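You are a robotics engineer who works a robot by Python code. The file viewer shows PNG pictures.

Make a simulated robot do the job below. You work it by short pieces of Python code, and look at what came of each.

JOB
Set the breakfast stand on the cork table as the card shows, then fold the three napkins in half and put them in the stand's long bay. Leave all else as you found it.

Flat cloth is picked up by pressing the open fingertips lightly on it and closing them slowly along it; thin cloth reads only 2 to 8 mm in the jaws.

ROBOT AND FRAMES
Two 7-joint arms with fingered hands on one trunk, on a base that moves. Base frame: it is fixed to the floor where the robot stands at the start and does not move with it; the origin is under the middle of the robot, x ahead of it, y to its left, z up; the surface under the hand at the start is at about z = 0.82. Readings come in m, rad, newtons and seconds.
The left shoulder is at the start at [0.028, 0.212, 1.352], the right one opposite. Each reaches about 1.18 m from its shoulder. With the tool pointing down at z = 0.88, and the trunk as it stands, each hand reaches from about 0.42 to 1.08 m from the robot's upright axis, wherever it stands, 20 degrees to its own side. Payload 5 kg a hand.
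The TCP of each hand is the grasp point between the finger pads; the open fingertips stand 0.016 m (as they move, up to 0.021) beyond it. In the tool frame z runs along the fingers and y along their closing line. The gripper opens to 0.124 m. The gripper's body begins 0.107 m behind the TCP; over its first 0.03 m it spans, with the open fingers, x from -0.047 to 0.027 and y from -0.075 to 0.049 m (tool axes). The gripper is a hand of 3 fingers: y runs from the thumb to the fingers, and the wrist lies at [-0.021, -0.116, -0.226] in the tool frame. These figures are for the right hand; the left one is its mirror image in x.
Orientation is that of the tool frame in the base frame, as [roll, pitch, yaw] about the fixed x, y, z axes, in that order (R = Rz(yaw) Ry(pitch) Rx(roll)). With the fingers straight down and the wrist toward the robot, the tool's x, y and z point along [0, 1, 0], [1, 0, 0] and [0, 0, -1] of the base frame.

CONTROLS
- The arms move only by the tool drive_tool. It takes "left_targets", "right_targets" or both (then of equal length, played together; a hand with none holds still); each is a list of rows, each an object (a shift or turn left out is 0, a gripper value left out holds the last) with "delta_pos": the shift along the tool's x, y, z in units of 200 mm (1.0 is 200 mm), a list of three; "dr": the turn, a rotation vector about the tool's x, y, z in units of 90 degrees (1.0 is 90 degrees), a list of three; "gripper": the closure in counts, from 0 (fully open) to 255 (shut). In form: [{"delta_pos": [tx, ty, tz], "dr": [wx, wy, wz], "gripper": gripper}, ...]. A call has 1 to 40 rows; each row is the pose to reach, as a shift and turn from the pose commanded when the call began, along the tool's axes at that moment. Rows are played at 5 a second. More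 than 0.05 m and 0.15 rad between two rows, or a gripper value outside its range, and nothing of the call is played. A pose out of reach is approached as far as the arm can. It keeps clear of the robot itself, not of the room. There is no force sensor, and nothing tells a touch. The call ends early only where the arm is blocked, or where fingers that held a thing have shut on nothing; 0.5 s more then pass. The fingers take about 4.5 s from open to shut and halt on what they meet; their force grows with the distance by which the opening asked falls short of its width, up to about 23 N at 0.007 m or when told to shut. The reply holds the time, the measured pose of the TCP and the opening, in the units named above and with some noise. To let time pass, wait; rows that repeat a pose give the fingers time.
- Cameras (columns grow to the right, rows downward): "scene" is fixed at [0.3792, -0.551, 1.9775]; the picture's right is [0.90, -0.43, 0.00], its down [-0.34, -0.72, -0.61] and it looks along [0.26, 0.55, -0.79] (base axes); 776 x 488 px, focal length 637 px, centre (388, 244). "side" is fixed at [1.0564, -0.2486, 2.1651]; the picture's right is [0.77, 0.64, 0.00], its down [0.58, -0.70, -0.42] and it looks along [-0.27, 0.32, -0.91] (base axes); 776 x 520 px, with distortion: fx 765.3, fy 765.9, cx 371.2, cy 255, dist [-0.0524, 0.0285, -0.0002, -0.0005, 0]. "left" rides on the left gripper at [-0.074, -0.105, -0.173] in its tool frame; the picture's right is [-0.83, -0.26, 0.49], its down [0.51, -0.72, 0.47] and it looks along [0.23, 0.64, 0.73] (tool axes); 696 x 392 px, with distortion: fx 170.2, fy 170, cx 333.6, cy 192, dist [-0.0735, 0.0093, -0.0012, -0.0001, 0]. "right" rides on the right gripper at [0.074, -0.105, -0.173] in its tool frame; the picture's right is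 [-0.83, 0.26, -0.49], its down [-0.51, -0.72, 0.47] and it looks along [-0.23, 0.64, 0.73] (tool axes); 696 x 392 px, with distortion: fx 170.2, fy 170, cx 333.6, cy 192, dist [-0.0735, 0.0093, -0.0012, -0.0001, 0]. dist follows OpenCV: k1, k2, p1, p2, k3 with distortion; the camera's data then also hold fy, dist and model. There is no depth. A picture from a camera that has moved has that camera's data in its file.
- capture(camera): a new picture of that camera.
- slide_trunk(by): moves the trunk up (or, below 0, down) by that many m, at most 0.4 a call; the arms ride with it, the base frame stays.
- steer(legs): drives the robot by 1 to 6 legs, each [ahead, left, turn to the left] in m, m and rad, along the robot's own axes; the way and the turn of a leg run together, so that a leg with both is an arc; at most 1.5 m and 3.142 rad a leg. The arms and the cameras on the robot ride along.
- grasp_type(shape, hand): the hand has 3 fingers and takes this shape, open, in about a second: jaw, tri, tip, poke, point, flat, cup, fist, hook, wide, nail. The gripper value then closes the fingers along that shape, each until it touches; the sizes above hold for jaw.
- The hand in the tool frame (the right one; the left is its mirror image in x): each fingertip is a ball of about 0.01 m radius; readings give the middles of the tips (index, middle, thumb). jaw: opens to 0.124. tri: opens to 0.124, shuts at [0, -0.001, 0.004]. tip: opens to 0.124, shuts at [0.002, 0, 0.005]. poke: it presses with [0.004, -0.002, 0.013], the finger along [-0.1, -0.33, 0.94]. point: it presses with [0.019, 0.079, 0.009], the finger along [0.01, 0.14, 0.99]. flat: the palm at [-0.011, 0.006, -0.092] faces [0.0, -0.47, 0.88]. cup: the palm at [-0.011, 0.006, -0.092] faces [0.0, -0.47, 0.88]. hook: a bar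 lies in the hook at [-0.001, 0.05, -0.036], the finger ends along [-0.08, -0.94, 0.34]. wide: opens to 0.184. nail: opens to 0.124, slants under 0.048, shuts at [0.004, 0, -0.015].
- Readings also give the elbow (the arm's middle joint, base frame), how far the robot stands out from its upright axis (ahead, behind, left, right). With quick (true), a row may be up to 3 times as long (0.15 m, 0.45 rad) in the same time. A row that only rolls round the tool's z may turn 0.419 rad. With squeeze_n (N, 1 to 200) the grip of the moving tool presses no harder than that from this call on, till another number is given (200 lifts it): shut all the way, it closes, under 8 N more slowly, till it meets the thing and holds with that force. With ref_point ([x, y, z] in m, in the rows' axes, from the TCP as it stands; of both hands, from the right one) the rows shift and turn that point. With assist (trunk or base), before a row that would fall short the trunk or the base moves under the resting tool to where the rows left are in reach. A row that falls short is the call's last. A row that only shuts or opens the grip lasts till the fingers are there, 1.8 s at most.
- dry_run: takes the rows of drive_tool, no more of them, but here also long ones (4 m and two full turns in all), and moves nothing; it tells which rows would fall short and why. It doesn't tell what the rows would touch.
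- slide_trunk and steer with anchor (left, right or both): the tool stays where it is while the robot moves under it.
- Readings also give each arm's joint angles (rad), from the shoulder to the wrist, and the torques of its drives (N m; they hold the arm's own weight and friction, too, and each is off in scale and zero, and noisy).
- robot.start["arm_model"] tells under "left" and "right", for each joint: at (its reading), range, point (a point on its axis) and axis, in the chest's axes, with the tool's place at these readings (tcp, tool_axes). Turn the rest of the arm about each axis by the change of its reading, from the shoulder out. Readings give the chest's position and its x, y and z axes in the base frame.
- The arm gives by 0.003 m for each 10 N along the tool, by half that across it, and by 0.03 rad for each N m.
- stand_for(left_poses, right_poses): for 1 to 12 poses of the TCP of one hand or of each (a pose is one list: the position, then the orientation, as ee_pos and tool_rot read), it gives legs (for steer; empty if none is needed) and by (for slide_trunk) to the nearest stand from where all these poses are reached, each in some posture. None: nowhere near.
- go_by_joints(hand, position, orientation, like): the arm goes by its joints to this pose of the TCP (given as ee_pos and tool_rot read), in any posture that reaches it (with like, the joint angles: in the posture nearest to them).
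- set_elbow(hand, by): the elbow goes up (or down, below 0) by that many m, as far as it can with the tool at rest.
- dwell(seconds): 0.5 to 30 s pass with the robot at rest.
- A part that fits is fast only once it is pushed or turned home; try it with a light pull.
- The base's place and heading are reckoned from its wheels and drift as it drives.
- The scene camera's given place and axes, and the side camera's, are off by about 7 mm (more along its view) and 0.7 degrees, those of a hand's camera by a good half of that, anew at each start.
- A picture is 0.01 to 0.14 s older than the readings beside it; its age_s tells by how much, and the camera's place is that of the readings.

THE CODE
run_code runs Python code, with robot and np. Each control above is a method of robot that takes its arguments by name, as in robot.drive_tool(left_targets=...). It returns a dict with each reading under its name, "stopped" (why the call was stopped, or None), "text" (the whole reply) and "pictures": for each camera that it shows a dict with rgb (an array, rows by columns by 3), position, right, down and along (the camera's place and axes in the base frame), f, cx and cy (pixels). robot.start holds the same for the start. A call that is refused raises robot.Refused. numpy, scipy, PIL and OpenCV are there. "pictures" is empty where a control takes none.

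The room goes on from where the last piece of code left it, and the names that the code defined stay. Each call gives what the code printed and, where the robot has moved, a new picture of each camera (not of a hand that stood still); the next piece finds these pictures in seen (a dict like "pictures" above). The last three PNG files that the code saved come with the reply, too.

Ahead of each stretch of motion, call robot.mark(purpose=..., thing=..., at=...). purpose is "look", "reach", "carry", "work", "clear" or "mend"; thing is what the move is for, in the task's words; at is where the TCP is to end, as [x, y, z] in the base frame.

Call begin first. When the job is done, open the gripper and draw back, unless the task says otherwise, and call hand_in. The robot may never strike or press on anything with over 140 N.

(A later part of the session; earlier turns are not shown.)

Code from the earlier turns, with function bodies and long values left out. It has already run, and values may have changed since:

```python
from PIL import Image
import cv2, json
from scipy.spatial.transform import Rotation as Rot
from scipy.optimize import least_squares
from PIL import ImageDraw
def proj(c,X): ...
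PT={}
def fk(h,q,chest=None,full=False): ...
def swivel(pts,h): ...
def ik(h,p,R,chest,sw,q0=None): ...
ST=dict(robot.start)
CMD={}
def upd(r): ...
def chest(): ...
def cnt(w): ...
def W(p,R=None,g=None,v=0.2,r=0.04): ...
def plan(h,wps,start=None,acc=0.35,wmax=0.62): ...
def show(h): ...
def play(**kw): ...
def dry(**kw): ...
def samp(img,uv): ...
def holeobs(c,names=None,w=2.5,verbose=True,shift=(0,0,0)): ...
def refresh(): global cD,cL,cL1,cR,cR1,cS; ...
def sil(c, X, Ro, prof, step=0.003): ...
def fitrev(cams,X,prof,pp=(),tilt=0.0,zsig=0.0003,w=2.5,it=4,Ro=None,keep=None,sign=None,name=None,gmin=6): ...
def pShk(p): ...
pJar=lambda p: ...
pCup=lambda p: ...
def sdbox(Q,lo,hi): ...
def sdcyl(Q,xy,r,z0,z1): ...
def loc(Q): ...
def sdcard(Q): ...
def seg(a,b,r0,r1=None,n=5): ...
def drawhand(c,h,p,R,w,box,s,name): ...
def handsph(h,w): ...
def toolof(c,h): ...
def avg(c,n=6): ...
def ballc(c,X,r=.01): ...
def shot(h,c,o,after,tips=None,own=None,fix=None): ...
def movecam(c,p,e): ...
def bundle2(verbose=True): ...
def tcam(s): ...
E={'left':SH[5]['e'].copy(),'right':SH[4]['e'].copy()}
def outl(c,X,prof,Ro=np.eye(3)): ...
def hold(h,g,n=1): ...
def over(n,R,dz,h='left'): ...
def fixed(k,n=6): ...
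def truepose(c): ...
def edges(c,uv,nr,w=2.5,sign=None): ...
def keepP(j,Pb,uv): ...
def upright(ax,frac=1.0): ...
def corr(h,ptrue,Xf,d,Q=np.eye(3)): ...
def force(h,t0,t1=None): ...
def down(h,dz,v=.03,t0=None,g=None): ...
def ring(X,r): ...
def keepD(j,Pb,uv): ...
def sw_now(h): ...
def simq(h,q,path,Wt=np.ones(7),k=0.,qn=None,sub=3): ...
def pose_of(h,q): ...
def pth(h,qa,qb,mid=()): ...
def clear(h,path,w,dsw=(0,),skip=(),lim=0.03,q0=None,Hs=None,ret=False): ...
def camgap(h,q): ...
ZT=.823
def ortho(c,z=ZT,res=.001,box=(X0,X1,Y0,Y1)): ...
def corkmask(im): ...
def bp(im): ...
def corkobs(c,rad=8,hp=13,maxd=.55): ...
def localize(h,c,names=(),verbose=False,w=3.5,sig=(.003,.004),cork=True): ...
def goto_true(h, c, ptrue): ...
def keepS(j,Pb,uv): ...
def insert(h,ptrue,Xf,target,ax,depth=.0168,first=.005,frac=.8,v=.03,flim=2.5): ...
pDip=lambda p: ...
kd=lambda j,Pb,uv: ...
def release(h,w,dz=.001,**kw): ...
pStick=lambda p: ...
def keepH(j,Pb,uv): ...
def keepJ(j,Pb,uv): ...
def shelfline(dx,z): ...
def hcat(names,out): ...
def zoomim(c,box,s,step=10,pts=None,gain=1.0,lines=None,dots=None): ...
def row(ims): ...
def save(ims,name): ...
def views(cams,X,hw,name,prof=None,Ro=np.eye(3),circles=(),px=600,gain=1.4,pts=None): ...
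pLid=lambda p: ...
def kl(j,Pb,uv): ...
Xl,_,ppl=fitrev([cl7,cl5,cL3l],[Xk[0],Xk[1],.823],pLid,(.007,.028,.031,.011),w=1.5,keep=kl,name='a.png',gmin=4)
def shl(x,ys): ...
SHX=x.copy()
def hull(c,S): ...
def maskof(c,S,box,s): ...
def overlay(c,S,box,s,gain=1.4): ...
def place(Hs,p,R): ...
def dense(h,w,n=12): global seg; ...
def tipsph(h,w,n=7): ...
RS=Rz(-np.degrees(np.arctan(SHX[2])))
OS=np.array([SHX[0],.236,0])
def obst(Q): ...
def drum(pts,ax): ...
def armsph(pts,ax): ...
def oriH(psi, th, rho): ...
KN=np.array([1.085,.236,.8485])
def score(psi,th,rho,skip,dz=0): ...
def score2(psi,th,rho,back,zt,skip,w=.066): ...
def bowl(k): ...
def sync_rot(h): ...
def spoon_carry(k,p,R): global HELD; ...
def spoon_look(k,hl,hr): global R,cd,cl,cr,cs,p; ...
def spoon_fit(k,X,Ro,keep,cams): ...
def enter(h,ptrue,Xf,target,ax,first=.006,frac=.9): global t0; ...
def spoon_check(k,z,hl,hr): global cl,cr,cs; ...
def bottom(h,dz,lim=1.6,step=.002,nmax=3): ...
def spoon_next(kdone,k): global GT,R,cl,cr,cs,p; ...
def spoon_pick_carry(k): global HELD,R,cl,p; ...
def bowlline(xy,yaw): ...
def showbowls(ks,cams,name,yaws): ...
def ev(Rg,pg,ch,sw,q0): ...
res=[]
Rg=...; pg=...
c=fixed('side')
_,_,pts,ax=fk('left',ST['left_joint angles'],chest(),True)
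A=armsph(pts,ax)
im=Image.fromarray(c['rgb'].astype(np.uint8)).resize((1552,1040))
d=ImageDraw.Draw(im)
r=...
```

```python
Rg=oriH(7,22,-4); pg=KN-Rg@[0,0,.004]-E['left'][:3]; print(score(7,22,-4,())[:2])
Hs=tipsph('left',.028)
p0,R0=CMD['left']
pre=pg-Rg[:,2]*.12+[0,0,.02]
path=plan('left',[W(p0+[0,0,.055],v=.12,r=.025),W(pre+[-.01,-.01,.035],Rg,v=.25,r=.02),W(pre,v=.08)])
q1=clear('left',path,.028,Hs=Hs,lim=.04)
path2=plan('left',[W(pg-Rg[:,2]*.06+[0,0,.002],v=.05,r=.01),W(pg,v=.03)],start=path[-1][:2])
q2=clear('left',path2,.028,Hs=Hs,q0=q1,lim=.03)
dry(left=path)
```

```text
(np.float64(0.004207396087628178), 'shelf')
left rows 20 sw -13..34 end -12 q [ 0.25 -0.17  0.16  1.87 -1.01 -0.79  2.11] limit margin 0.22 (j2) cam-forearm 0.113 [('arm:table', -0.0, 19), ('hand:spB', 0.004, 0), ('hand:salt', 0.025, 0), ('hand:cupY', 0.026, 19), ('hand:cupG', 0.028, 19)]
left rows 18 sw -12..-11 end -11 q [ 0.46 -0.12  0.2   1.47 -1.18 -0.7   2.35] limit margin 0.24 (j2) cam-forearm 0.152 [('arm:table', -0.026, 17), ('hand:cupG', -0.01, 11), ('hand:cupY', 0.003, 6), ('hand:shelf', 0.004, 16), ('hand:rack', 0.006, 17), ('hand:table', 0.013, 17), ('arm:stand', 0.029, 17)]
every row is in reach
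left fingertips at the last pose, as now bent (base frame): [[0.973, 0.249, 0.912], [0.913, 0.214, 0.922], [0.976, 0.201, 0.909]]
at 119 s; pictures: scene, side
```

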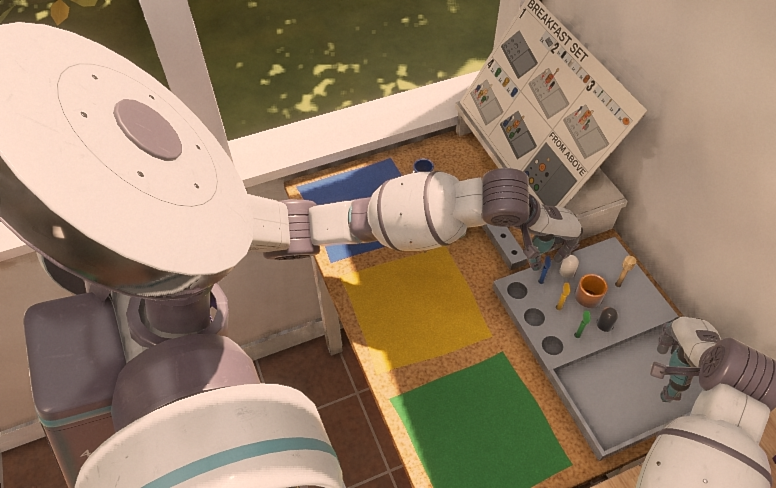

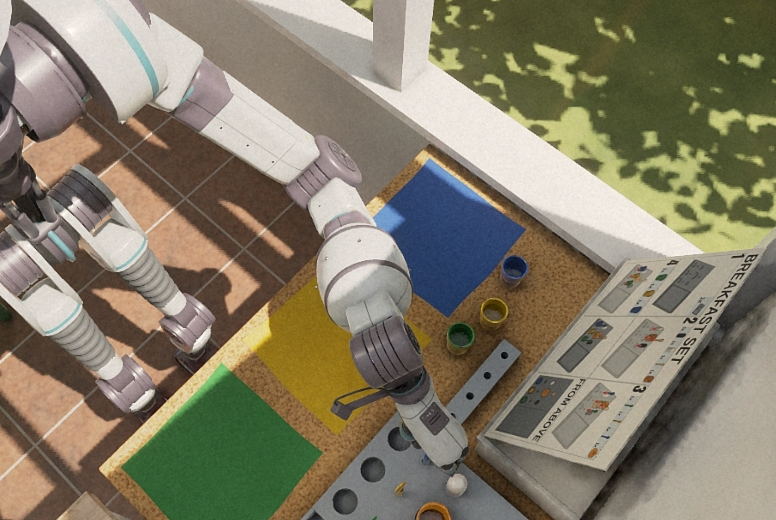

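```python
from scipy.optimize import minimize
ang=np.linspace(0,2*np.pi,12,endpoint=False)
LIDS=np.vstack([np.c_[.025*np.cos(ang),.025*np.sin(ang),np.full(12,.8315-KN[2]),np.full(12,.003)],np.c_[.0195*np.cos(ang),.0195*np.sin(ang),np.full(12,.826-KN[2]),np.full(12,.003)],[[0,0,.0,.009]]])
def clr(K,R,Hs,lid=True,Rg=None):
    p=K-R@[0,0,.004]; S=place(Hs,p,R); wr=p+R@[.0213,-.1158,-.2255]; S=np.vstack([S,[*wr,.056]])
    o={k:(d-S[:,3]).min() for k,d in obst(S[:,:3]).items()}
    if lid:
        L=np.c_[LIDS[:,:3]@(R@Rg.T).T+K,LIDS[:,3]]
        for k,d in obst(L[:,:3]).items(): o['L'+k]=(d-L[:,3]).min()
    return o
Hc=tipsph('left',.02)
for d in (0,.01,.02,.03,.04,.05,.06,.075,.09,.11,.13,.16):
    best=[]
    for dy in np.arange(0,-.081,-.01):
        for dz in np.arange(0,.075,.004):
            if dz>d*1.0+.003 or -dy>d*1.0+.001: continue
            o=clr(KN+[-d,dy,dz],Rg,Hc,True,Rg)
            if d<.025: o.pop('Ltable')
            k=min(o,key=o.get); best.append((round(o[k],4),round(dy,3),round(dz,3),k))
    best.sort(reverse=True); print(d,[tuple(map(lambda v: v if isinstance(v,str) else float(v),b)) for b in best[:4]])
```

```text
0 [(0.0042, 0.0, 0.0, 'shelf')]
0.01 [(0.0053, -0.01, 0.004, 'cupG'), (0.0025, -0.01, 0.008, 'shelf'), (0.0015, -0.01, 0.0, 'rack'), (0.0003, 0.0, 0.008, 'cupG')]
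0.02 [(0.0038, -0.02, 0.012, 'cupG'), (0.0029, -0.02, 0.008, 'cupG'), (0.0022, -0.02, 0.004, 'rack'), (0.0011, -0.02, 0.016, 'shelf')]
0.03 [(0.0027, -0.03, 0.016, 'cupG'), (0.0022, -0.03, 0.02, 'shelf'), (0.0011, -0.03, 0.012, 'cupG'), (0.0008, -0.02, 0.02, 'cupG')]
0.04 [(0.0048, -0.04, 0.024, 'shelf'), (0.0024, 0.0, 0.028, 'shelf'), (0.0024, -0.04, 0.02, 'cupG'), (0.0023, -0.01, 0.028, 'shelf')]
0.05 [(0.0064, -0.05, 0.028, 'cupG'), (0.0054, 0.0, 0.032, 'shelf'), (0.0052, -0.01, 0.032, 'shelf'), (0.0049, -0.02, 0.032, 'shelf')]
0.06 [(0.0084, -0.06, 0.032, 'cupG'), (0.0081, 0.0, 0.036, 'shelf'), (0.0079, -0.01, 0.036, 'shelf'), (0.0078, -0.02, 0.036, 'shelf')]
0.075 [(0.0132, -0.02, 0.04, 'shelf'), (0.013, -0.03, 0.04, 'shelf'), (0.0127, -0.04, 0.04, 'shelf'), (0.0125, -0.05, 0.04, 'shelf')]
0.09 [(0.0198, -0.03, 0.048, 'cupG'), (0.0196, -0.02, 0.052, 'Lshelf'), (0.0195, -0.03, 0.052, 'Lshelf'), (0.0194, -0.04, 0.052, 'Lshelf')]
0.11 [(0.0264, -0.02, 0.064, 'cupG'), (0.026, -0.01, 0.068, 'Lshelf'), (0.026, -0.03, 0.064, 'cupG'), (0.0259, 0.0, 0.072, 'Lshelf')]
0.13 [(0.0296, -0.08, 0.072, 'cupG'), (0.029, -0.06, 0.072, 'cupG'), (0.029, -0.07, 0.072, 'cupG'), (0.027, -0.05, 0.072, 'LcupG')]
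0.16 [(0.0224, -0.08, 0.072, 'LcupG'), (0.0197, -0.08, 0.068, 'LcupG'), (0.0179, -0.07, 0.072, 'LcupG'), (0.017, -0.08, 0.064, 'LcupG')]
at 119 s; pictures: none, as the robot has not moved
```

```python
import time
keysN=None
def sd_near(Q):
    o=obst(Q); return {k:o[k] for k in('shelf','rack','cupG','cupY','table','stand','card') if k in o}
print(list(obst(np.array([[1.,0,1.]])).keys()))
def clr2(K,R,Hs,mode,Rg):
    p=K-R@[0,0,.004]; S=place(Hs,p,R); wr=p+R@[.0213,-.1158,-.2255]; S=np.vstack([S,[*wr,.056]]); n=len(S)
    if mode=='out': S=np.vstack([S,np.c_[LIDS[:,:3]@(R@Rg.T).T+K,LIDS[:,3]]])
    o=sd_near(S[:,:3]); D={k:d-S[:,3] for k,d in o.items()}
    if mode=='out': D['table'][n:]+=.004+max(0,.01-(KN[0]-K[0]))
    else:
        D['disc']=sdcyl(S[:,:3],KN[:2],.028,.82,.8345)-S[:,3]+.002; D['knob']=sdcyl(S[:,:3],KN[:2],.0085,.82,.856)-S[:,3]+.001
    return D
def soft(D,b=.0012):
    v=np.concatenate(list(D.values())); m=v.min(); return m-b*np.log(np.exp(-(v-m)/b).sum()), m
DS=np.array([0,.012,.025,.04,.055,.07,.09,.115,.145])
def optpath(mode,Hs,g0,x0=None):
    Rg=oriH(*g0); sc=np.array([.01,.01,5,5,5])
    def unpack(x): return np.vstack([[0,0,*g0],x.reshape(-1,5)*sc])
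    if x0 is None: x0=(np.array([[-min(d*.7,.04),min(.003+d*.55,.085),g0[0],g0[1],g0[2]] for d in DS[1:]])/sc).ravel()
    def res(x):
        V=unpack(x); r=[]
        for i in range(1,len(DS)):
            for f in(.5,1):
                v=V[i-1]+(V[i]-V[i-1])*f; d=DS[i-1]+(DS[i]-DS[i-1])*f
                s,_=soft(clr2(KN+[-d,v[0],v[1]],oriH(*v[2:]),Hs,mode,Rg)); r.append(np.exp(-s/.005)*6)
        dV=np.diff(V/sc,axis=0)/np.sqrt(np.diff(DS)/.012)[:,None]
        sl=np.diff(V/sc,axis=0)/(np.diff(DS)/.012)[:,None]
        return np.r_[r,.3*dV.ravel(),.5*np.diff(sl,axis=0).ravel()]
    s=least_squares(res,x0,diff_step=1e-3,max_nfev=25,x_scale=1); V=unpack(s.x)
    for d,v in zip(DS,V):
        D=clr2(KN+[-d,v[0],v[1]],oriH(*v[2:]),Hs,mode,Rg); print(d,v[:2].round(4),v[2:].round(1),sorted([(round(float(a.min()),4),k) for k,a in D.items()])[:3])
    return V
t=time.time(); g0=(7,21.5,-4.5)
Vin=optpath('in',tipsph('left',.032),g0); print(time.time()-t)
```

```text
['table', 'sill', 'post', 'post2', 'wall', 'counter', 'shelf', 'legR', 'legL', 'card', 'stand', 'rack', 'box', 'cupB', 'cupY', 'cupG', 'pep', 'salt', 'dipH', 'jar', 'spG', 'spY', 'spB', 'pane', 'diphead']
0.0 [0. 0.] [ 7.  21.5 -4.5] [(0.0039, 'disc'), (0.0047, 'shelf'), (0.0053, 'rack')]
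0.012 [-0.0083  0.0047] [10.5 21.  -7.1] [(0.0061, 'rack'), (0.0062, 'shelf'), (0.0068, 'knob')]
0.025 [-0.0243  0.0099] [12.1 22.6 -5.8] [(0.0072, 'rack'), (0.0082, 'shelf'), (0.009, 'cupG')]
0.04 [-0.0349  0.0164] [12.  26.4 -4.5] [(0.0094, 'cupG'), (0.0098, 'shelf'), (0.0101, 'rack')]
0.055 [-0.0388  0.0245] [ 9.5 28.  -4.7] [(0.0116, 'shelf'), (0.0118, 'cupG'), (0.0184, 'rack')]
0.07 [-0.04    0.0342] [ 7.5 25.3 -4.9] [(0.0143, 'shelf'), (0.0148, 'cupG'), (0.0262, 'rack')]
0.09 [-0.0402  0.0491] [ 6.6 22.5 -5. ] [(0.0195, 'cupG'), (0.0211, 'shelf'), (0.0334, 'cupY')]
0.115 [-0.0401  0.0655] [ 6.7 21.6 -4.7] [(0.0248, 'cupG'), (0.0402, 'cupY'), (0.0447, 'shelf')]
0.145 [-0.04    0.0813] [ 7.  21.4 -4.5] [(0.0381, 'cupG'), (0.0515, 'cupY'), (0.0709, 'rack')]
14.734809637069702
at 119 s; pictures: none, as the robot has not moved
```

```python
t=time.time(); Vout=optpath('out',tipsph('left',.016),g0); print(time.time()-t)
```

```text
0.0 [0. 0.] [ 7.  21.5 -4.5] [(0.0047, 'shelf'), (0.0053, 'rack'), (0.0075, 'cupG')]
0.012 [-0.0135  0.0054] [ 9.5 20.5 -6.8] [(0.006, 'rack'), (0.006, 'shelf'), (0.0087, 'cupG')]
0.025 [-0.0253  0.0102] [11.7 22.5 -5.4] [(0.0072, 'rack'), (0.0081, 'shelf'), (0.0091, 'cupG')]
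0.04 [-0.0345  0.0167] [11.9 26.3 -4. ] [(0.0092, 'cupG'), (0.0095, 'shelf'), (0.01, 'rack')]
0.055 [-0.0386  0.0249] [ 9.5 27.8 -4.3] [(0.0113, 'shelf'), (0.0116, 'cupG'), (0.0141, 'rack')]
0.07 [-0.0401  0.0355] [ 7.7 25.  -4.5] [(0.0128, 'rack'), (0.0134, 'shelf'), (0.0153, 'cupG')]
0.09 [-0.0402  0.0491] [ 6.9 22.4 -4.7] [(0.0191, 'cupG'), (0.0217, 'shelf'), (0.0251, 'rack')]
0.115 [-0.0401  0.0654] [ 6.9 21.5 -4.6] [(0.0246, 'cupG'), (0.0305, 'shelf'), (0.0401, 'cupY')]
0.145 [-0.04    0.0815] [ 7.  21.4 -4.5] [(0.0258, 'cupG'), (0.0517, 'cupY'), (0.0573, 'rack')]
15.038670063018799
at 119 s; pictures: none, as the robot has not moved
```

```python
def lidpose(d,v,K0=None):
    K=(KN if K0 is None else K0)+[-d,v[0],v[1]]; R=oriH(*v[2:]); return K-R@[0,0,.004]-E['left'][:3],R
Hs=tipsph('left',.032)
p0,R0=CMD['left']; pre,Rpre=lidpose(.145,Vin[-1]); pre=pre+[0,0,.02]
path=plan('left',[W(p0+[0,0,.06],v=.12,r=.025),W(pre,Rpre,g=cnt(.032),v=.25)])
q1=clear('left',path,.028,Hs=Hs,lim=.04)
for sw in (50,55,60):
    q,pts,err=ik('left',pre,Rpre,chest(),sw,q1); print(sw,q.round(2),pts[3].round(3))
    path2=plan('left',[W(*lidpose(d,v),v=.04,r=.004) for d,v in zip(DS[::-1][1:],Vin[::-1][1:])],start=(pre,Rpre))
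    q2=clear('left',path2,.032,Hs=Hs,q0=q,lim=.03)
```

```text
left rows 18 sw -13..34 end -13 q [ 0.18 -0.19  0.11  2.01 -1.01 -0.84  2.06] limit margin 0.21 (j2) cam-forearm 0.112 [('hand:spB', 0.006, 0), ('arm:table', 0.019, 17), ('hand:salt', 0.024, 0)]
50 [ 0.42  0.67 -0.65  2.01 -0.68 -1.59  2.72] [0.398 0.35  0.974]
left rows 26 sw 44..49 end 49 q [ 0.62  0.53 -0.69  1.47 -0.68 -1.29  2.87] limit margin 0.13 (j7) cam-forearm 0.131 [('arm:table', -0.003, 22), ('arm:stand', 0.004, 22), ('hand:shelf', 0.005, 25), ('hand:rack', 0.005, 23), ('hand:cupG', 0.008, 25), ('hand:table', 0.013, 25)]
55 [ 0.48  0.72 -0.74  2.01 -0.63 -1.64  2.78] [0.414 0.37  0.994]
left rows 26 sw 49..54 end 54 q [ 0.66  0.57 -0.77  1.47 -0.64 -1.33  2.92] limit margin 0.08 (j7) cam-forearm 0.127 [('arm:table', 0.001, 22), ('hand:shelf', 0.005, 25), ('hand:rack', 0.005, 23), ('arm:stand', 0.005, 22), ('hand:cupG', 0.008, 25), ('hand:table', 0.013, 25)]
60 [ 0.55  0.77 -0.83  2.01 -0.58 -1.68  2.85] [0.432 0.386 1.015]
left rows 26 sw 54..59 end 59 q [ 0.71  0.61 -0.87  1.47 -0.59 -1.36  2.97] limit margin 0.03 (j7) cam-forearm 0.122 [('arm:stand', 0.003, 22), ('hand:shelf', 0.005, 25), ('hand:rack', 0.005, 23), ('arm:table', 0.006, 22), ('hand:cupG', 0.008, 25), ('hand:table', 0.013, 25)]
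at 119 s; pictures: none, as the robot has not moved
```

```python
def clearq(h,qa,qb,Hs,n=25,lim=.05,skip=()):
    best={}
    for i,s in enumerate(np.linspace(0,1,n)):
        q=np.array(qa)+(np.array(qb)-np.array(qa))*s; p,R,pts,ax=fk(h,q,chest(),True)
        for part,S in(('hand',place(Hs,p+E[h][:3],R)),('arm',armsph(pts,ax))):
            for k,d in obst(S[:,:3]).items():
                d=(d-S[:,3]).min()
                if k not in skip and d<best.get((part,k),(9,))[0]: best[(part,k)]=(round(float(d),3),i)
        if i%4==0: print(i,p.round(3),round(swivel(pts,h)))
    print([(k[0]+':'+k[1],)+v for k,v in sorted(best.items(),key=lambda kv:kv[1][0]) if v[0]<lim])
lift=plan('left',[W(p0+[0,0,.065],g=cnt(.032),v=.12)]); qa=clear('left',lift,.028,Hs=Hs)
qb,_,_=ik('left',pre,Rpre,chest(),55,[0.48,0.72,-0.74,2.01,-0.63,-1.64,2.78])
clearq('left',qa,qb,Hs,lim=.08); print(pre)
```

```text
left rows 5 sw 34..34 end 34 q [ 0.76  0.43 -0.47  1.94  0.33 -1.6   0.53] limit margin 0.41 (j6) cam-forearm 0.111 [('hand:spB', 0.006, 0), ('hand:salt', 0.023, 0)]
0 [0.979 0.003 0.984] 34
4 [0.979 0.036 0.955] 38
8 [0.979 0.072 0.934] 41
12 [0.977 0.108 0.923] 44
16 [0.97  0.143 0.923] 48
20 [0.957 0.174 0.932] 51
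24 [0.936 0.198 0.948] 55
[('hand:shelf', 0.015, 8), ('hand:spB', 0.019, 4), ('hand:card', 0.021, 7), ('hand:legR', 0.034, 9), ('hand:cupG', 0.056, 21), ('hand:rack', 0.059, 15), ('hand:salt', 0.06, 4), ('hand:cupY', 0.068, 24), ('hand:stand', 0.069, 10), ('hand:spY', 0.069, 0), ('arm:table', 0.077, 24)]
[0.9358 0.1984 0.9482]
at 119 s; pictures: none, as the robot has not moved
```

```python
robot.mark(purpose='reach',thing='lid',at=[float(v) for v in pg])
r=play(left=path); print(sw_now('left'))
if not r['stopped']:
    q,pts,err=ik('left',*CMD['left'],chest(),55,ST['left_joint angles']); by=pts[3][2]-ST['left_elbow'][2]; print('by',by)
    r=upd(robot.set_elbow(hand='left',by=float(by))); show('left'); print(sw_now('left'))
```

```text
Traceback (most recent call last):
  File "code91", line 2, in <module>
    r=play(left=path); print(sw_now('left'))
  File "code11", line 60, in play
    r=upd(robot.drive_tool(**{h+'_targets':rows(h,p[a:a+40]) for h,p in paths.items()},**kw))
          ~~~~~~~~~~~~~~~~^^^^^^^^^^^^^^^^^^^^^^^^^^^^^^^^^^^^^^^^^^^^^^^^^^^^^^^^^^^^^^^^^^
Refused: row 6 steps farther than a row can; nothing moved
at 119 s; pictures: scene, side
```

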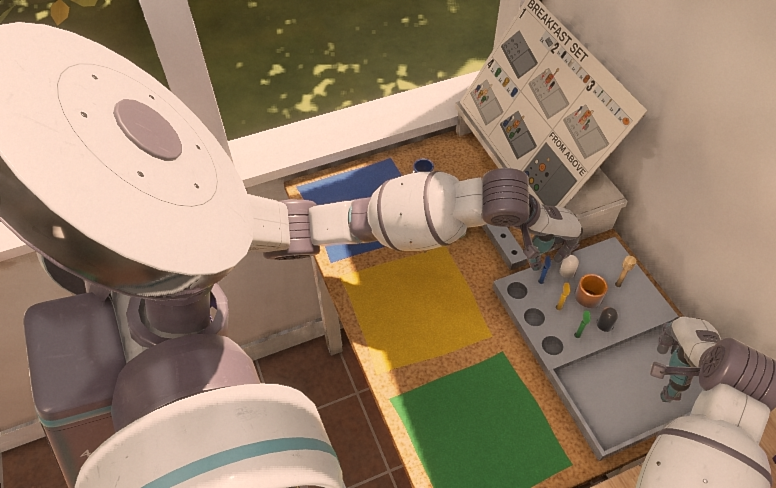

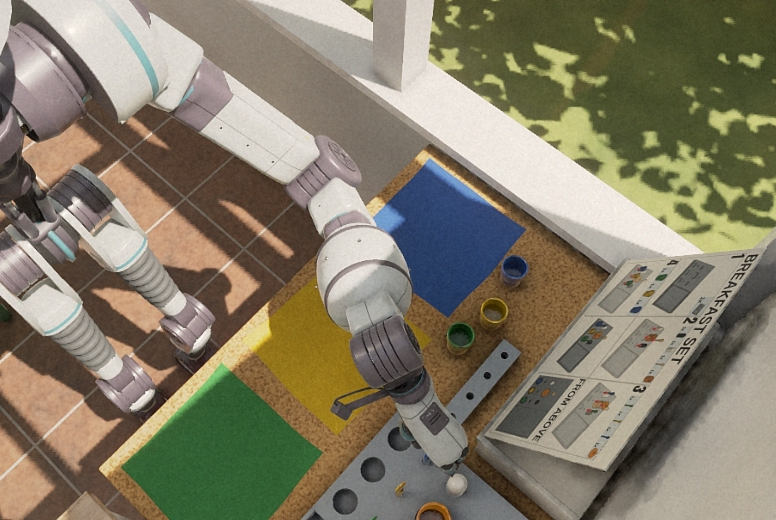

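```python
path=plan('left',[W(p0+[0,0,.06],v=.12,r=.025),W(pre,Rpre,g=cnt(.032),v=.22)])
robot.mark(purpose='reach',thing='lid',at=[float(v) for v in pg])
r=play(left=path); print(sw_now('left'))
if not r['stopped']:
    q,pts,err=ik('left',*CMD['left'],chest(),55,ST['left_joint angles']); by=pts[3][2]-ST['left_elbow'][2]; print('by',by)
    r=upd(robot.set_elbow(hand='left',by=float(by))); show('left'); print(sw_now('left'))
```

```text
left pos [0.9362 0.1983 0.9481] err mm [ 0.4 -0.1 -0.1] rot err [-0.001  0.008 -0.001] w 0.0314 elbow [0.3191, 0.1669, 0.8821] q [0.202, 0.215, -0.188, 2.011, -0.908, -1.211, 2.337] t 123.4
15.157567431523207
by 0.11168094152006869
left pos [0.9364 0.1985 0.9484] err mm [0.6 0.1 0.2] rot err [ 0.003  0.008 -0.   ] w 0.0314 elbow [0.418, 0.3709, 0.9969] q [0.487, 0.726, -0.749, 2.005, -0.621, -1.644, 2.784] t 125.4
55.62223532510633
at 125 s; pictures: scene, left, side
```

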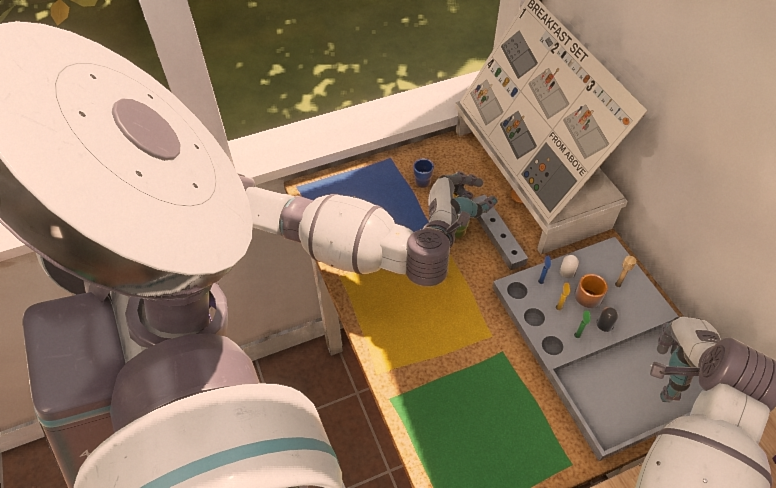

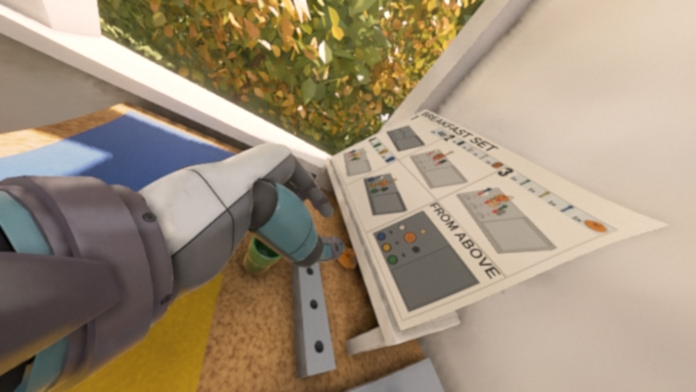

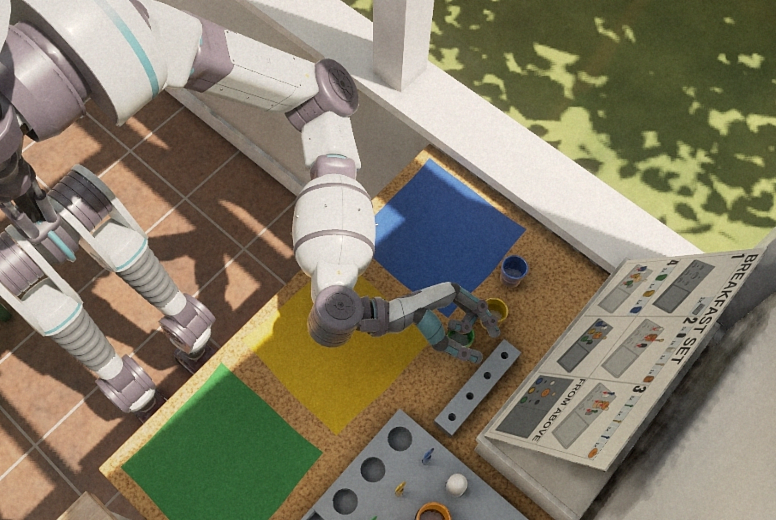

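```python
print([k for k in PT])
cl=localize('left',avg('left',8),[],cork=True); print(truepose(cl)[0]-CMD['left'][0])
cr=localize('right',avg('right',8),['hB','hY','hG'],cork=False,sig=(.0005,.001)); cs=fixed('scene'); cd=fixed('side')
XL=np.array([*KN[:2],ZT])
views([cl,cr,cs],XL+[0,0,.015],.07,'a.png',(XL,pLid(ppl)))
```

```text
['bBL', 'bBR', 'bFL', 'bFR', 'cBL', 'cBR', 'cFL', 'cFR', 'cupB', 'cupG', 'cupY', 'hB', 'hD', 'hG', 'hJ', 'hP', 'hS', 'hY', 'jar', 'nB_fl', 'nB_fr', 'nB_nl', 'nB_nr', 'nG_fl', 'nG_fr', 'nG_nl', 'nG_nr', 'nY_fl', 'nY_fr', 'rFL', 'rFR', 'rNL', 'rNR', 'sB', 'sG', 'sY']
left e [ 0.0007 -0.0047  0.004   0.0017 -0.0033 -0.0015] holes 0 [] cork 29 0.21
[ 0.0025 -0.0053  0.0044]
right e [-0.0042  0.0064  0.      0.0024  0.0008 -0.0037] holes 3 [0.04 0.04 0.06] cork 0
at 125 s; pictures: a.png
```

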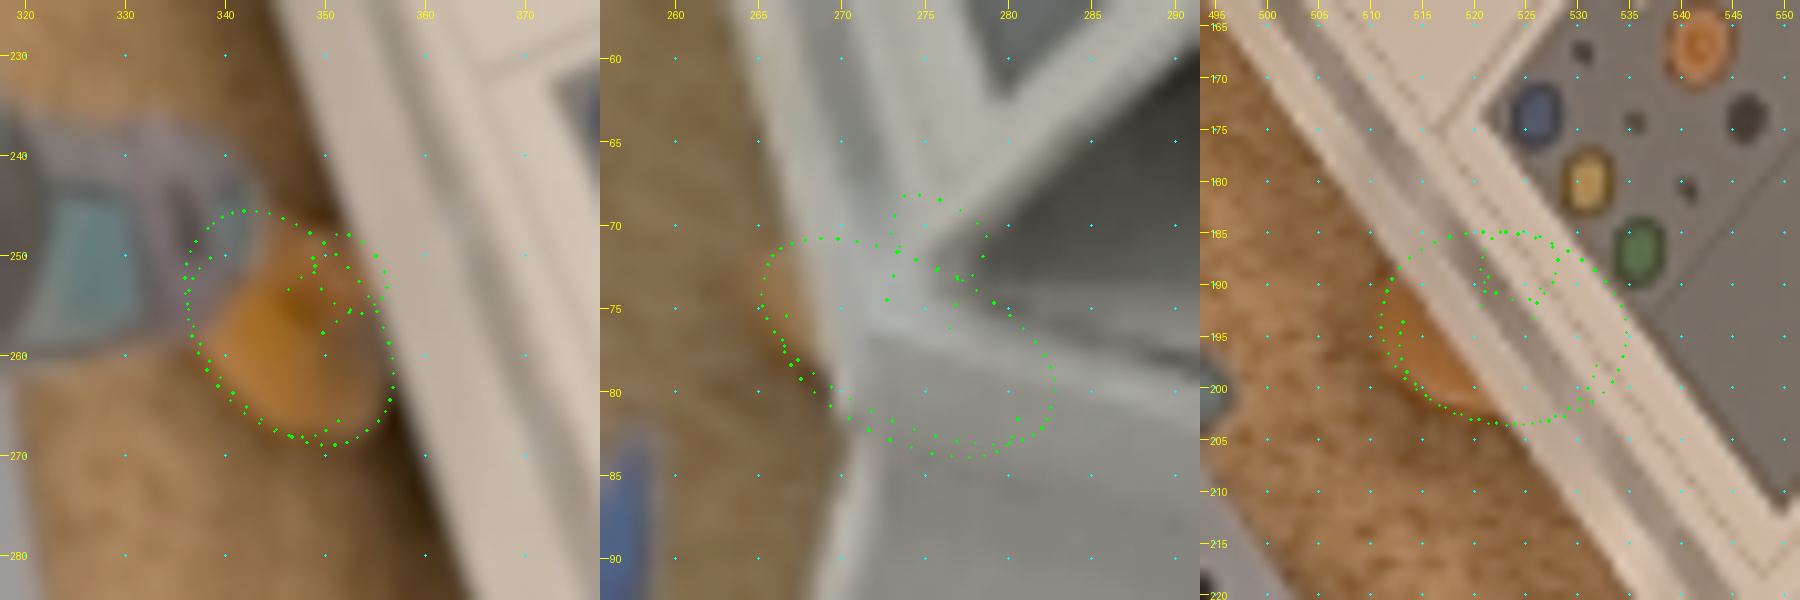

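```python
def handview(h,cams,p,R,Hs,name,hw=.11,px=600,ctr=None,extra=()):
    S=place(Hs,p,R); ims=[]
    for c in cams:
        X=p+R@[0,-.02,-.06] if ctr is None else ctr; uv=proj(c,X)[0]; k=int(hw*c['f']/np.linalg.norm(X-c['position']))+1; b=(int(uv[0])-k,int(uv[1])-k,int(uv[0])+k,int(uv[1])+k); sc=px/(2*k)
        im=np.array(Image.fromarray((255*(np.clip(c['rgb'],0,255)/255.)**.8).astype(np.uint8)).crop(b).resize((px,px),Image.BICUBIC)); m=np.zeros((px,px),np.uint8)
        for x in S:
            v=x[:3]-c['position']; v/=np.linalg.norm(v); a=np.cross(v,[0,0,1]); a/=np.linalg.norm(a); bb=np.cross(v,a); t=np.linspace(0,2*np.pi,20)[:,None]
            cv2.fillPoly(m,[((proj(c,x[:3]+x[3]*(a*np.cos(t)+bb*np.sin(t)))+.5-b[:2])*sc).round().astype(np.int32)],1)
        cv2.drawContours(im,cv2.findContours(m,cv2.RETR_LIST,cv2.CHAIN_APPROX_NONE)[0],-1,(255,0,255),1)
        for L in extra: cv2.polylines(im,[((proj(c,np.array(L))+.5-b[:2])*sc).round().astype(np.int32)],False,(0,255,0),1)
        ims.append(im)
    Image.fromarray(np.hstack(ims)).save(name)
pt,Rt=truepose(cl); Hs=tipsph('left',.0314)
shelfedge=[np.array([0,y,0])@RS.T+[OS[0],OS[1],SHX[1]] for y in np.linspace(-.168,.265,30)]
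rk=[np.array(v)@RS.T+[.970,.1625,.8472] for v in [[-.02,-.1,0],[.02,-.1,0],[.02,0,0],[.02,.1,0],[-.02,.1,0],[-.02,0,0],[-.02,-.1,0]]]
handview('left',[cr,cs,cd],pt,Rt,Hs,'a.png',extra=[shelfedge,rk,ring([.8914,.2074,.879],.024)])
handview('left',[cl],pt,Rt,Hs,'b.png',hw=.2,px=900,ctr=pt,extra=[shelfedge,rk,ring([.8914,.2074,.879],.024)])
```

```text
code94:8: RuntimeWarning: invalid value encountered in cast
  cv2.fillPoly(m,[((proj(c,x[:3]+x[3]*(a*np.cos(t)+bb*np.sin(t)))+.5-b[:2])*sc).round().astype(np.int32)],1)
at 125 s; pictures: a.png, b.png
```

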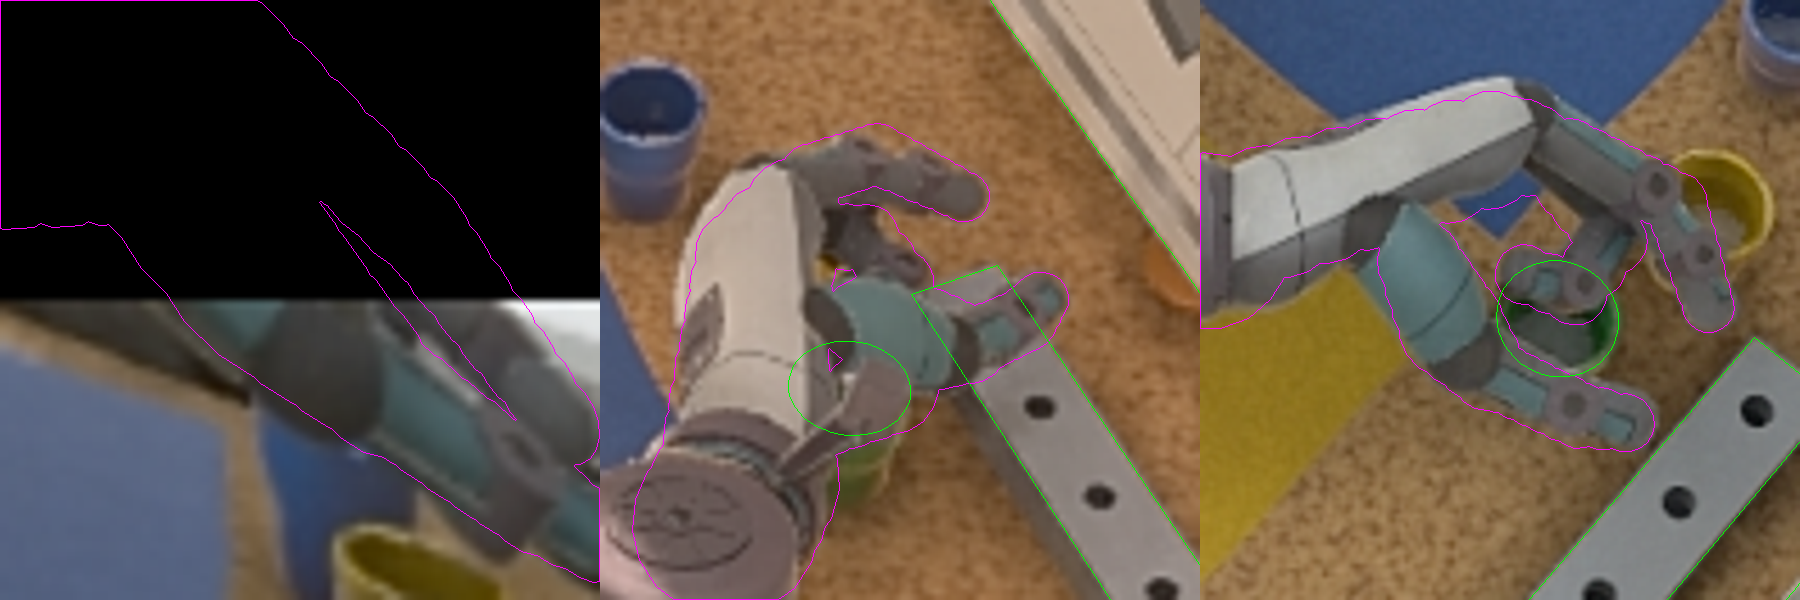

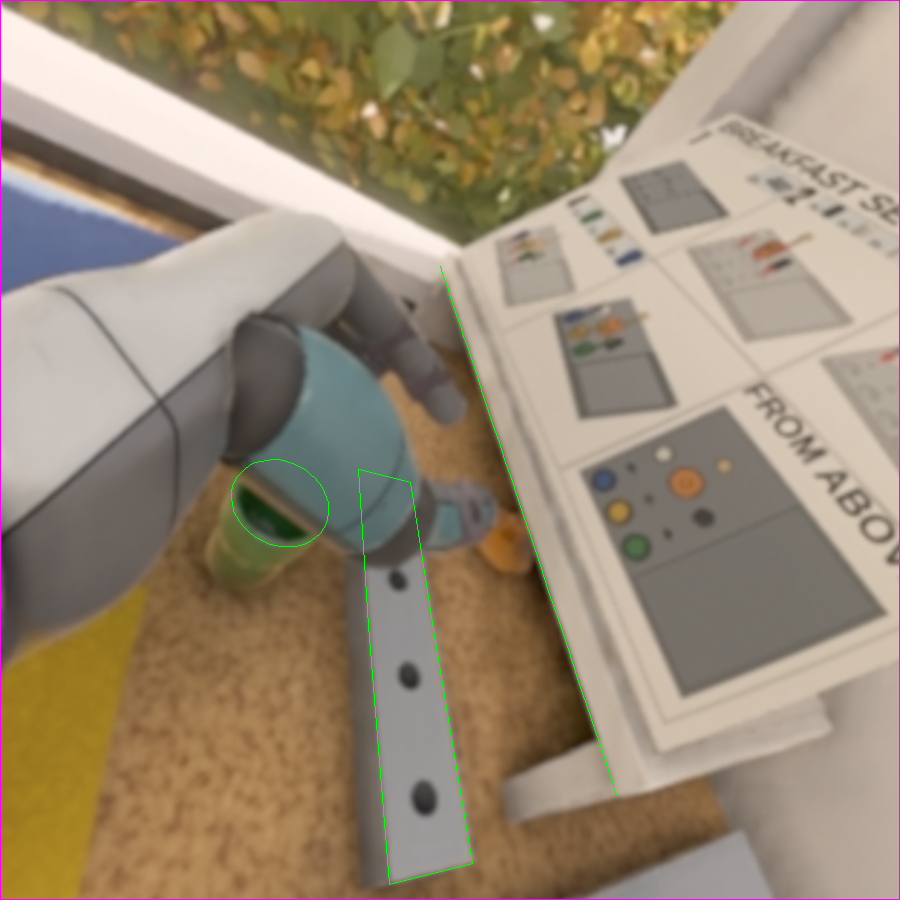

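```python
E['left']=np.r_[0.0018,-0.005,0.0042,cl['e'][3:]]
Vin[1]=[-.0083,.0047,9.5,21.3,-6.0]
wp=[W(*lidpose(d,v),v=.09 if d>.06 else .05,r=.008) for d,v in list(zip(DS,Vin))[::-1][1:-2]]
path=plan('left',wp); q1=clear('left',path,.032,Hs=Hs,lim=.02)
t0=ST['left_joint torques']
r=play(left=path); print(sw_now('left'))
def lidlook(w,hw=.1,lid=True):
    global cl,cr,cs,cd,pt,Rt
    cl=localize('left',avg('left',8),[],cork=True); pt,Rt=truepose(cl); print('true-cmd',pt-CMD['left'][0],'pinch-knob',pt+Rt@[0,0,.004]-KN)
    cr=localize('right',avg('right',8),['hB','hY','hG'],cork=False,sig=(.0005,.001)); cs=fixed('scene'); cd=fixed('side')
    handview('left',[cr,cs,cd],pt,Rt,tipsph('left',w),'a.png',hw=hw,extra=[shelfedge,rk,ring([.8914,.2074,.879],.024)])
    if lid: views([cl],XL+[0,0,.02],.09,'b.png',(XL,pLid(ppl)),px=800)
lidlook(.0314)
```

```text
left rows 13 sw 50..55 end 51 q [ 0.65  0.54 -0.78  1.52 -0.65 -1.48  2.88] limit margin 0.12 (j7) cam-forearm 0.127 [('hand:rack', 0.007, 12), ('hand:shelf', 0.008, 12), ('hand:cupG', 0.008, 11), ('arm:table', 0.008, 12), ('arm:stand', 0.012, 12)]
left pos [1.0542 0.2159 0.8549] err mm [-0.4 -0.  -0.9] rot err [-0.001  0.007 -0.001] w 0.0314 elbow [0.479, 0.2761, 0.956] q [0.597, 0.487, -0.677, 1.527, -0.716, -1.436, 2.813] t 128.5
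45.60655441021623
left e [ 0.0014 -0.0051  0.0043  0.0006 -0.0037 -0.0031] holes 0 [] cork 10 0.18
true-cmd [ 0.0023 -0.0059  0.0035] pinch-knob [-0.0245 -0.0252  0.0092]
right e [-0.0041  0.0063 -0.0001  0.0023  0.0008 -0.0037] holes 3 [0.05 0.06 0.05] cork 0
at 129 s; pictures: scene, left, side, a.png, b.png
```

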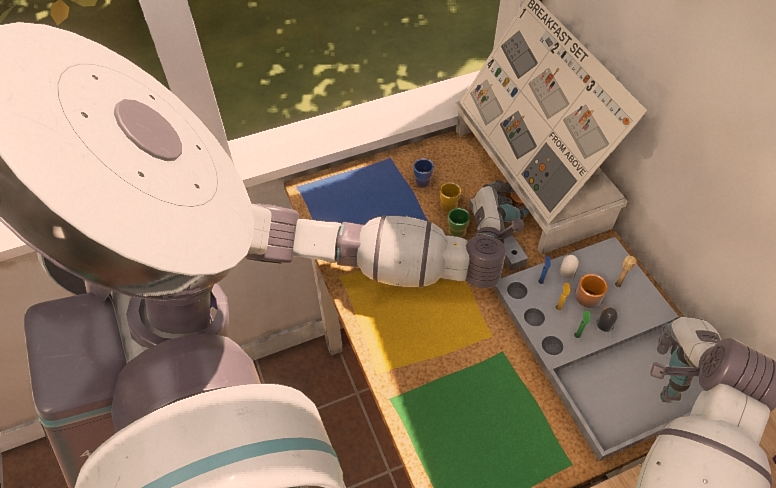

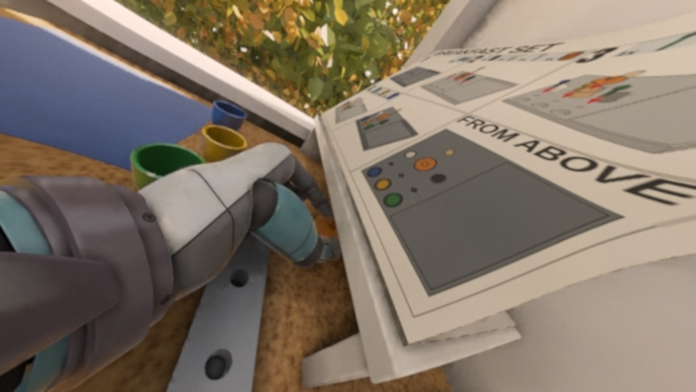

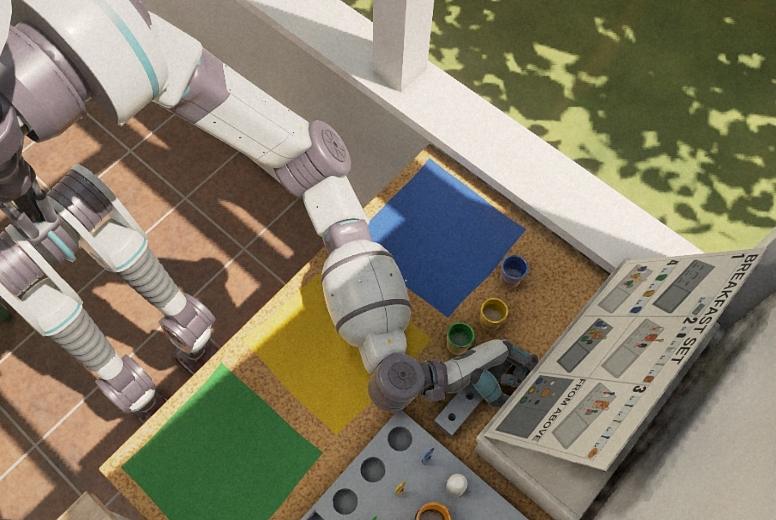

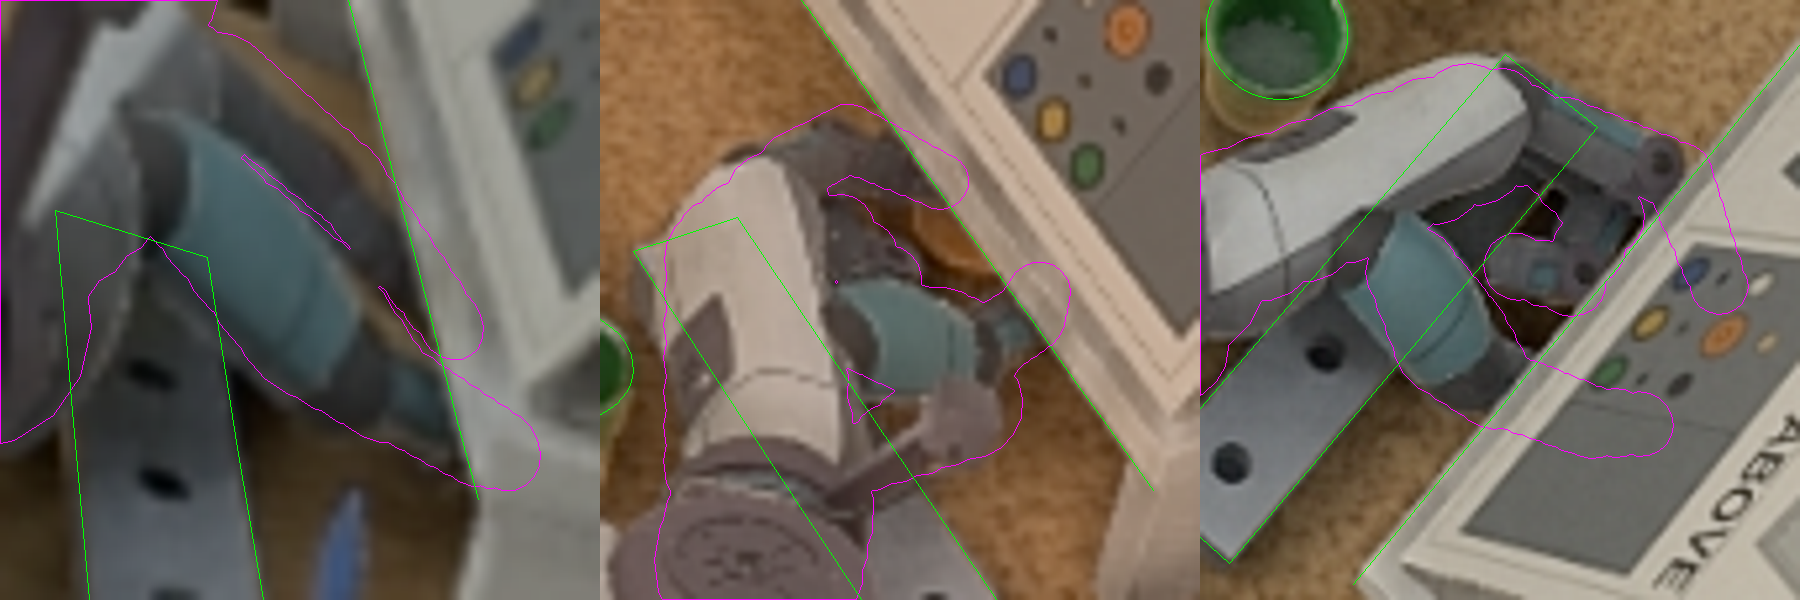

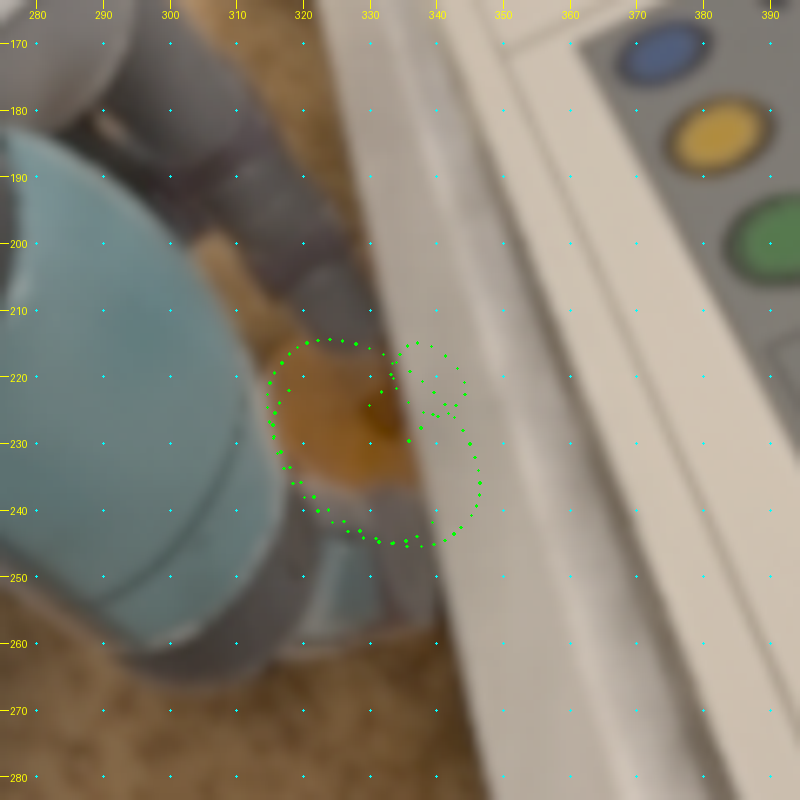

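```python
_,_,pts,ax=fk('left',ST['left_joint angles'],chest(),True); f=pts[5]-pts[4]; print(np.linalg.norm(f),pts[4],pts[5])
B=np.array([[*(pts[4]+s*f+E['left'][:3]),r] for s,r in[(.2,.06),(.3,.07),(.41,.074),(.52,.072),(.62,.06),(.75,.04)]])
handview('left',[cs,cd],np.zeros(3),np.eye(3),B,'a.png',hw=.18,ctr=B[2,:3],px=700)
print('lowest now',(B[:,2]-B[:,3]-ZT).round(3))
for i in (1,0):
  for sw in (44,50):
    p_,R_=lidpose(DS[i],Vin[i]); q,pts,_=ik('left',p_,R_,chest(),sw,ST['left_joint angles']); f=pts[5]-pts[4]
    print(i,sw,q[6].round(2),[round(float((pts[4]+s*f)[2]+.004-r-ZT),3) for s,r in[(.2,.06),(.3,.07),(.41,.074),(.52,.072),(.62,.06)]])
```

```text
0.30034372120660596 [0.608  0.2189 0.9221] [0.8623 0.0595 0.912 ]
lowest now [0.041 0.03  0.025 0.026 0.037 0.056]
1 44 2.82 [0.033, 0.022, 0.016, 0.017, 0.028]
1 50 2.87 [0.043, 0.031, 0.024, 0.023, 0.032]
0 44 2.82 [0.033, 0.022, 0.016, 0.017, 0.027]
0 50 2.87 [0.044, 0.031, 0.024, 0.023, 0.032]
at 129 s; pictures: a.png
```

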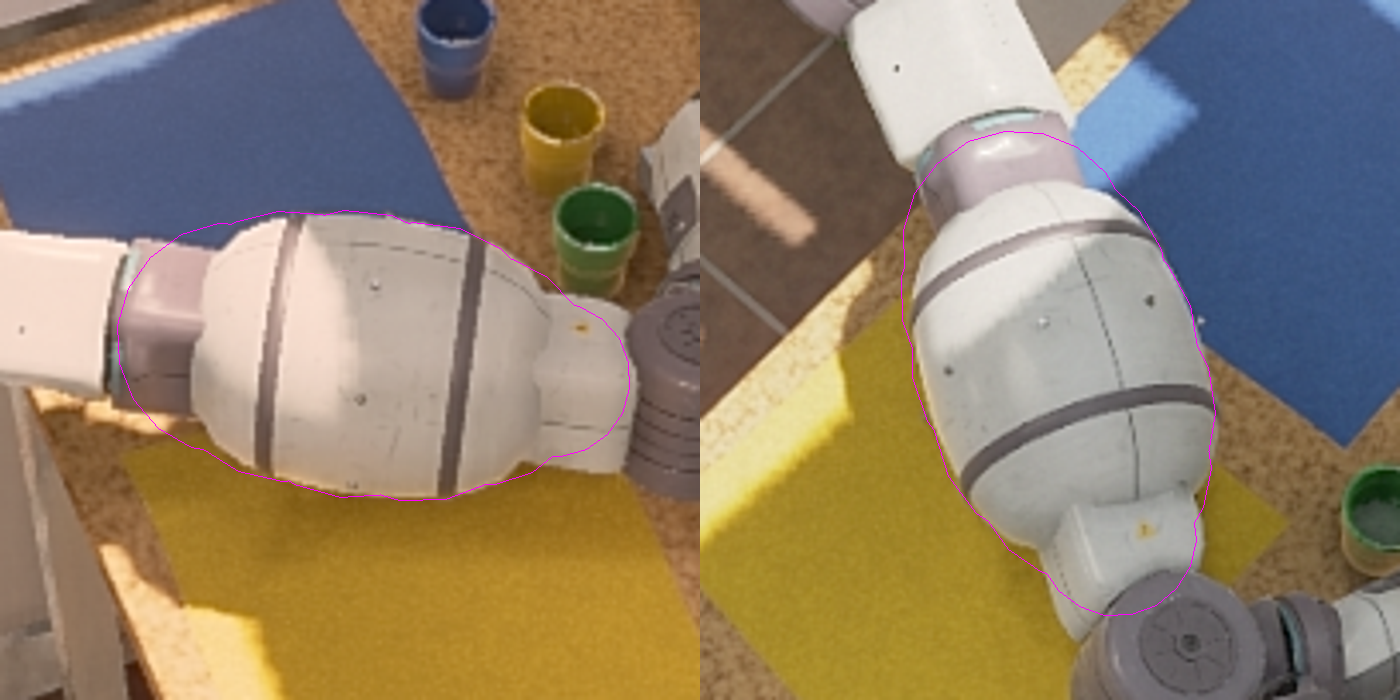

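```python
E['left'][:3]=[.0022,-.0057,.0037]
t0=ST['left_joint torques']
path=plan('left',[W(*lidpose(DS[1],Vin[1]),v=.035,r=.005),W(*lidpose(0,Vin[0]),v=.025)])
r=play(left=path); print(sw_now('left'),force('left',t0))
lidlook(.0314)
```

```text
left pos [1.079  0.2415 0.8459] err mm [-0.1  0.3 -0.4] rot err [-0.     0.006 -0.003] w 0.0314 elbow [0.4689, 0.2751, 0.9521] q [0.567, 0.478, -0.576, 1.47, -0.74, -1.234, 2.805] t 130.4
43.591056762482026 [ 0.9  0.7 -0. ]
left e [ 0.0016 -0.0056  0.0042  0.0017 -0.0045 -0.0025] holes 0 [] cork 17 0.16
true-cmd [ 0.0026 -0.0059  0.004 ] pinch-knob [ 0.0004 -0.0002  0.0003]
right e [-0.0041  0.0064  0.0001  0.0026  0.0008 -0.0038] holes 3 [0.05 0.07 0.05] cork 0
at 130 s; pictures: scene, left, side, a.png, b.png
```

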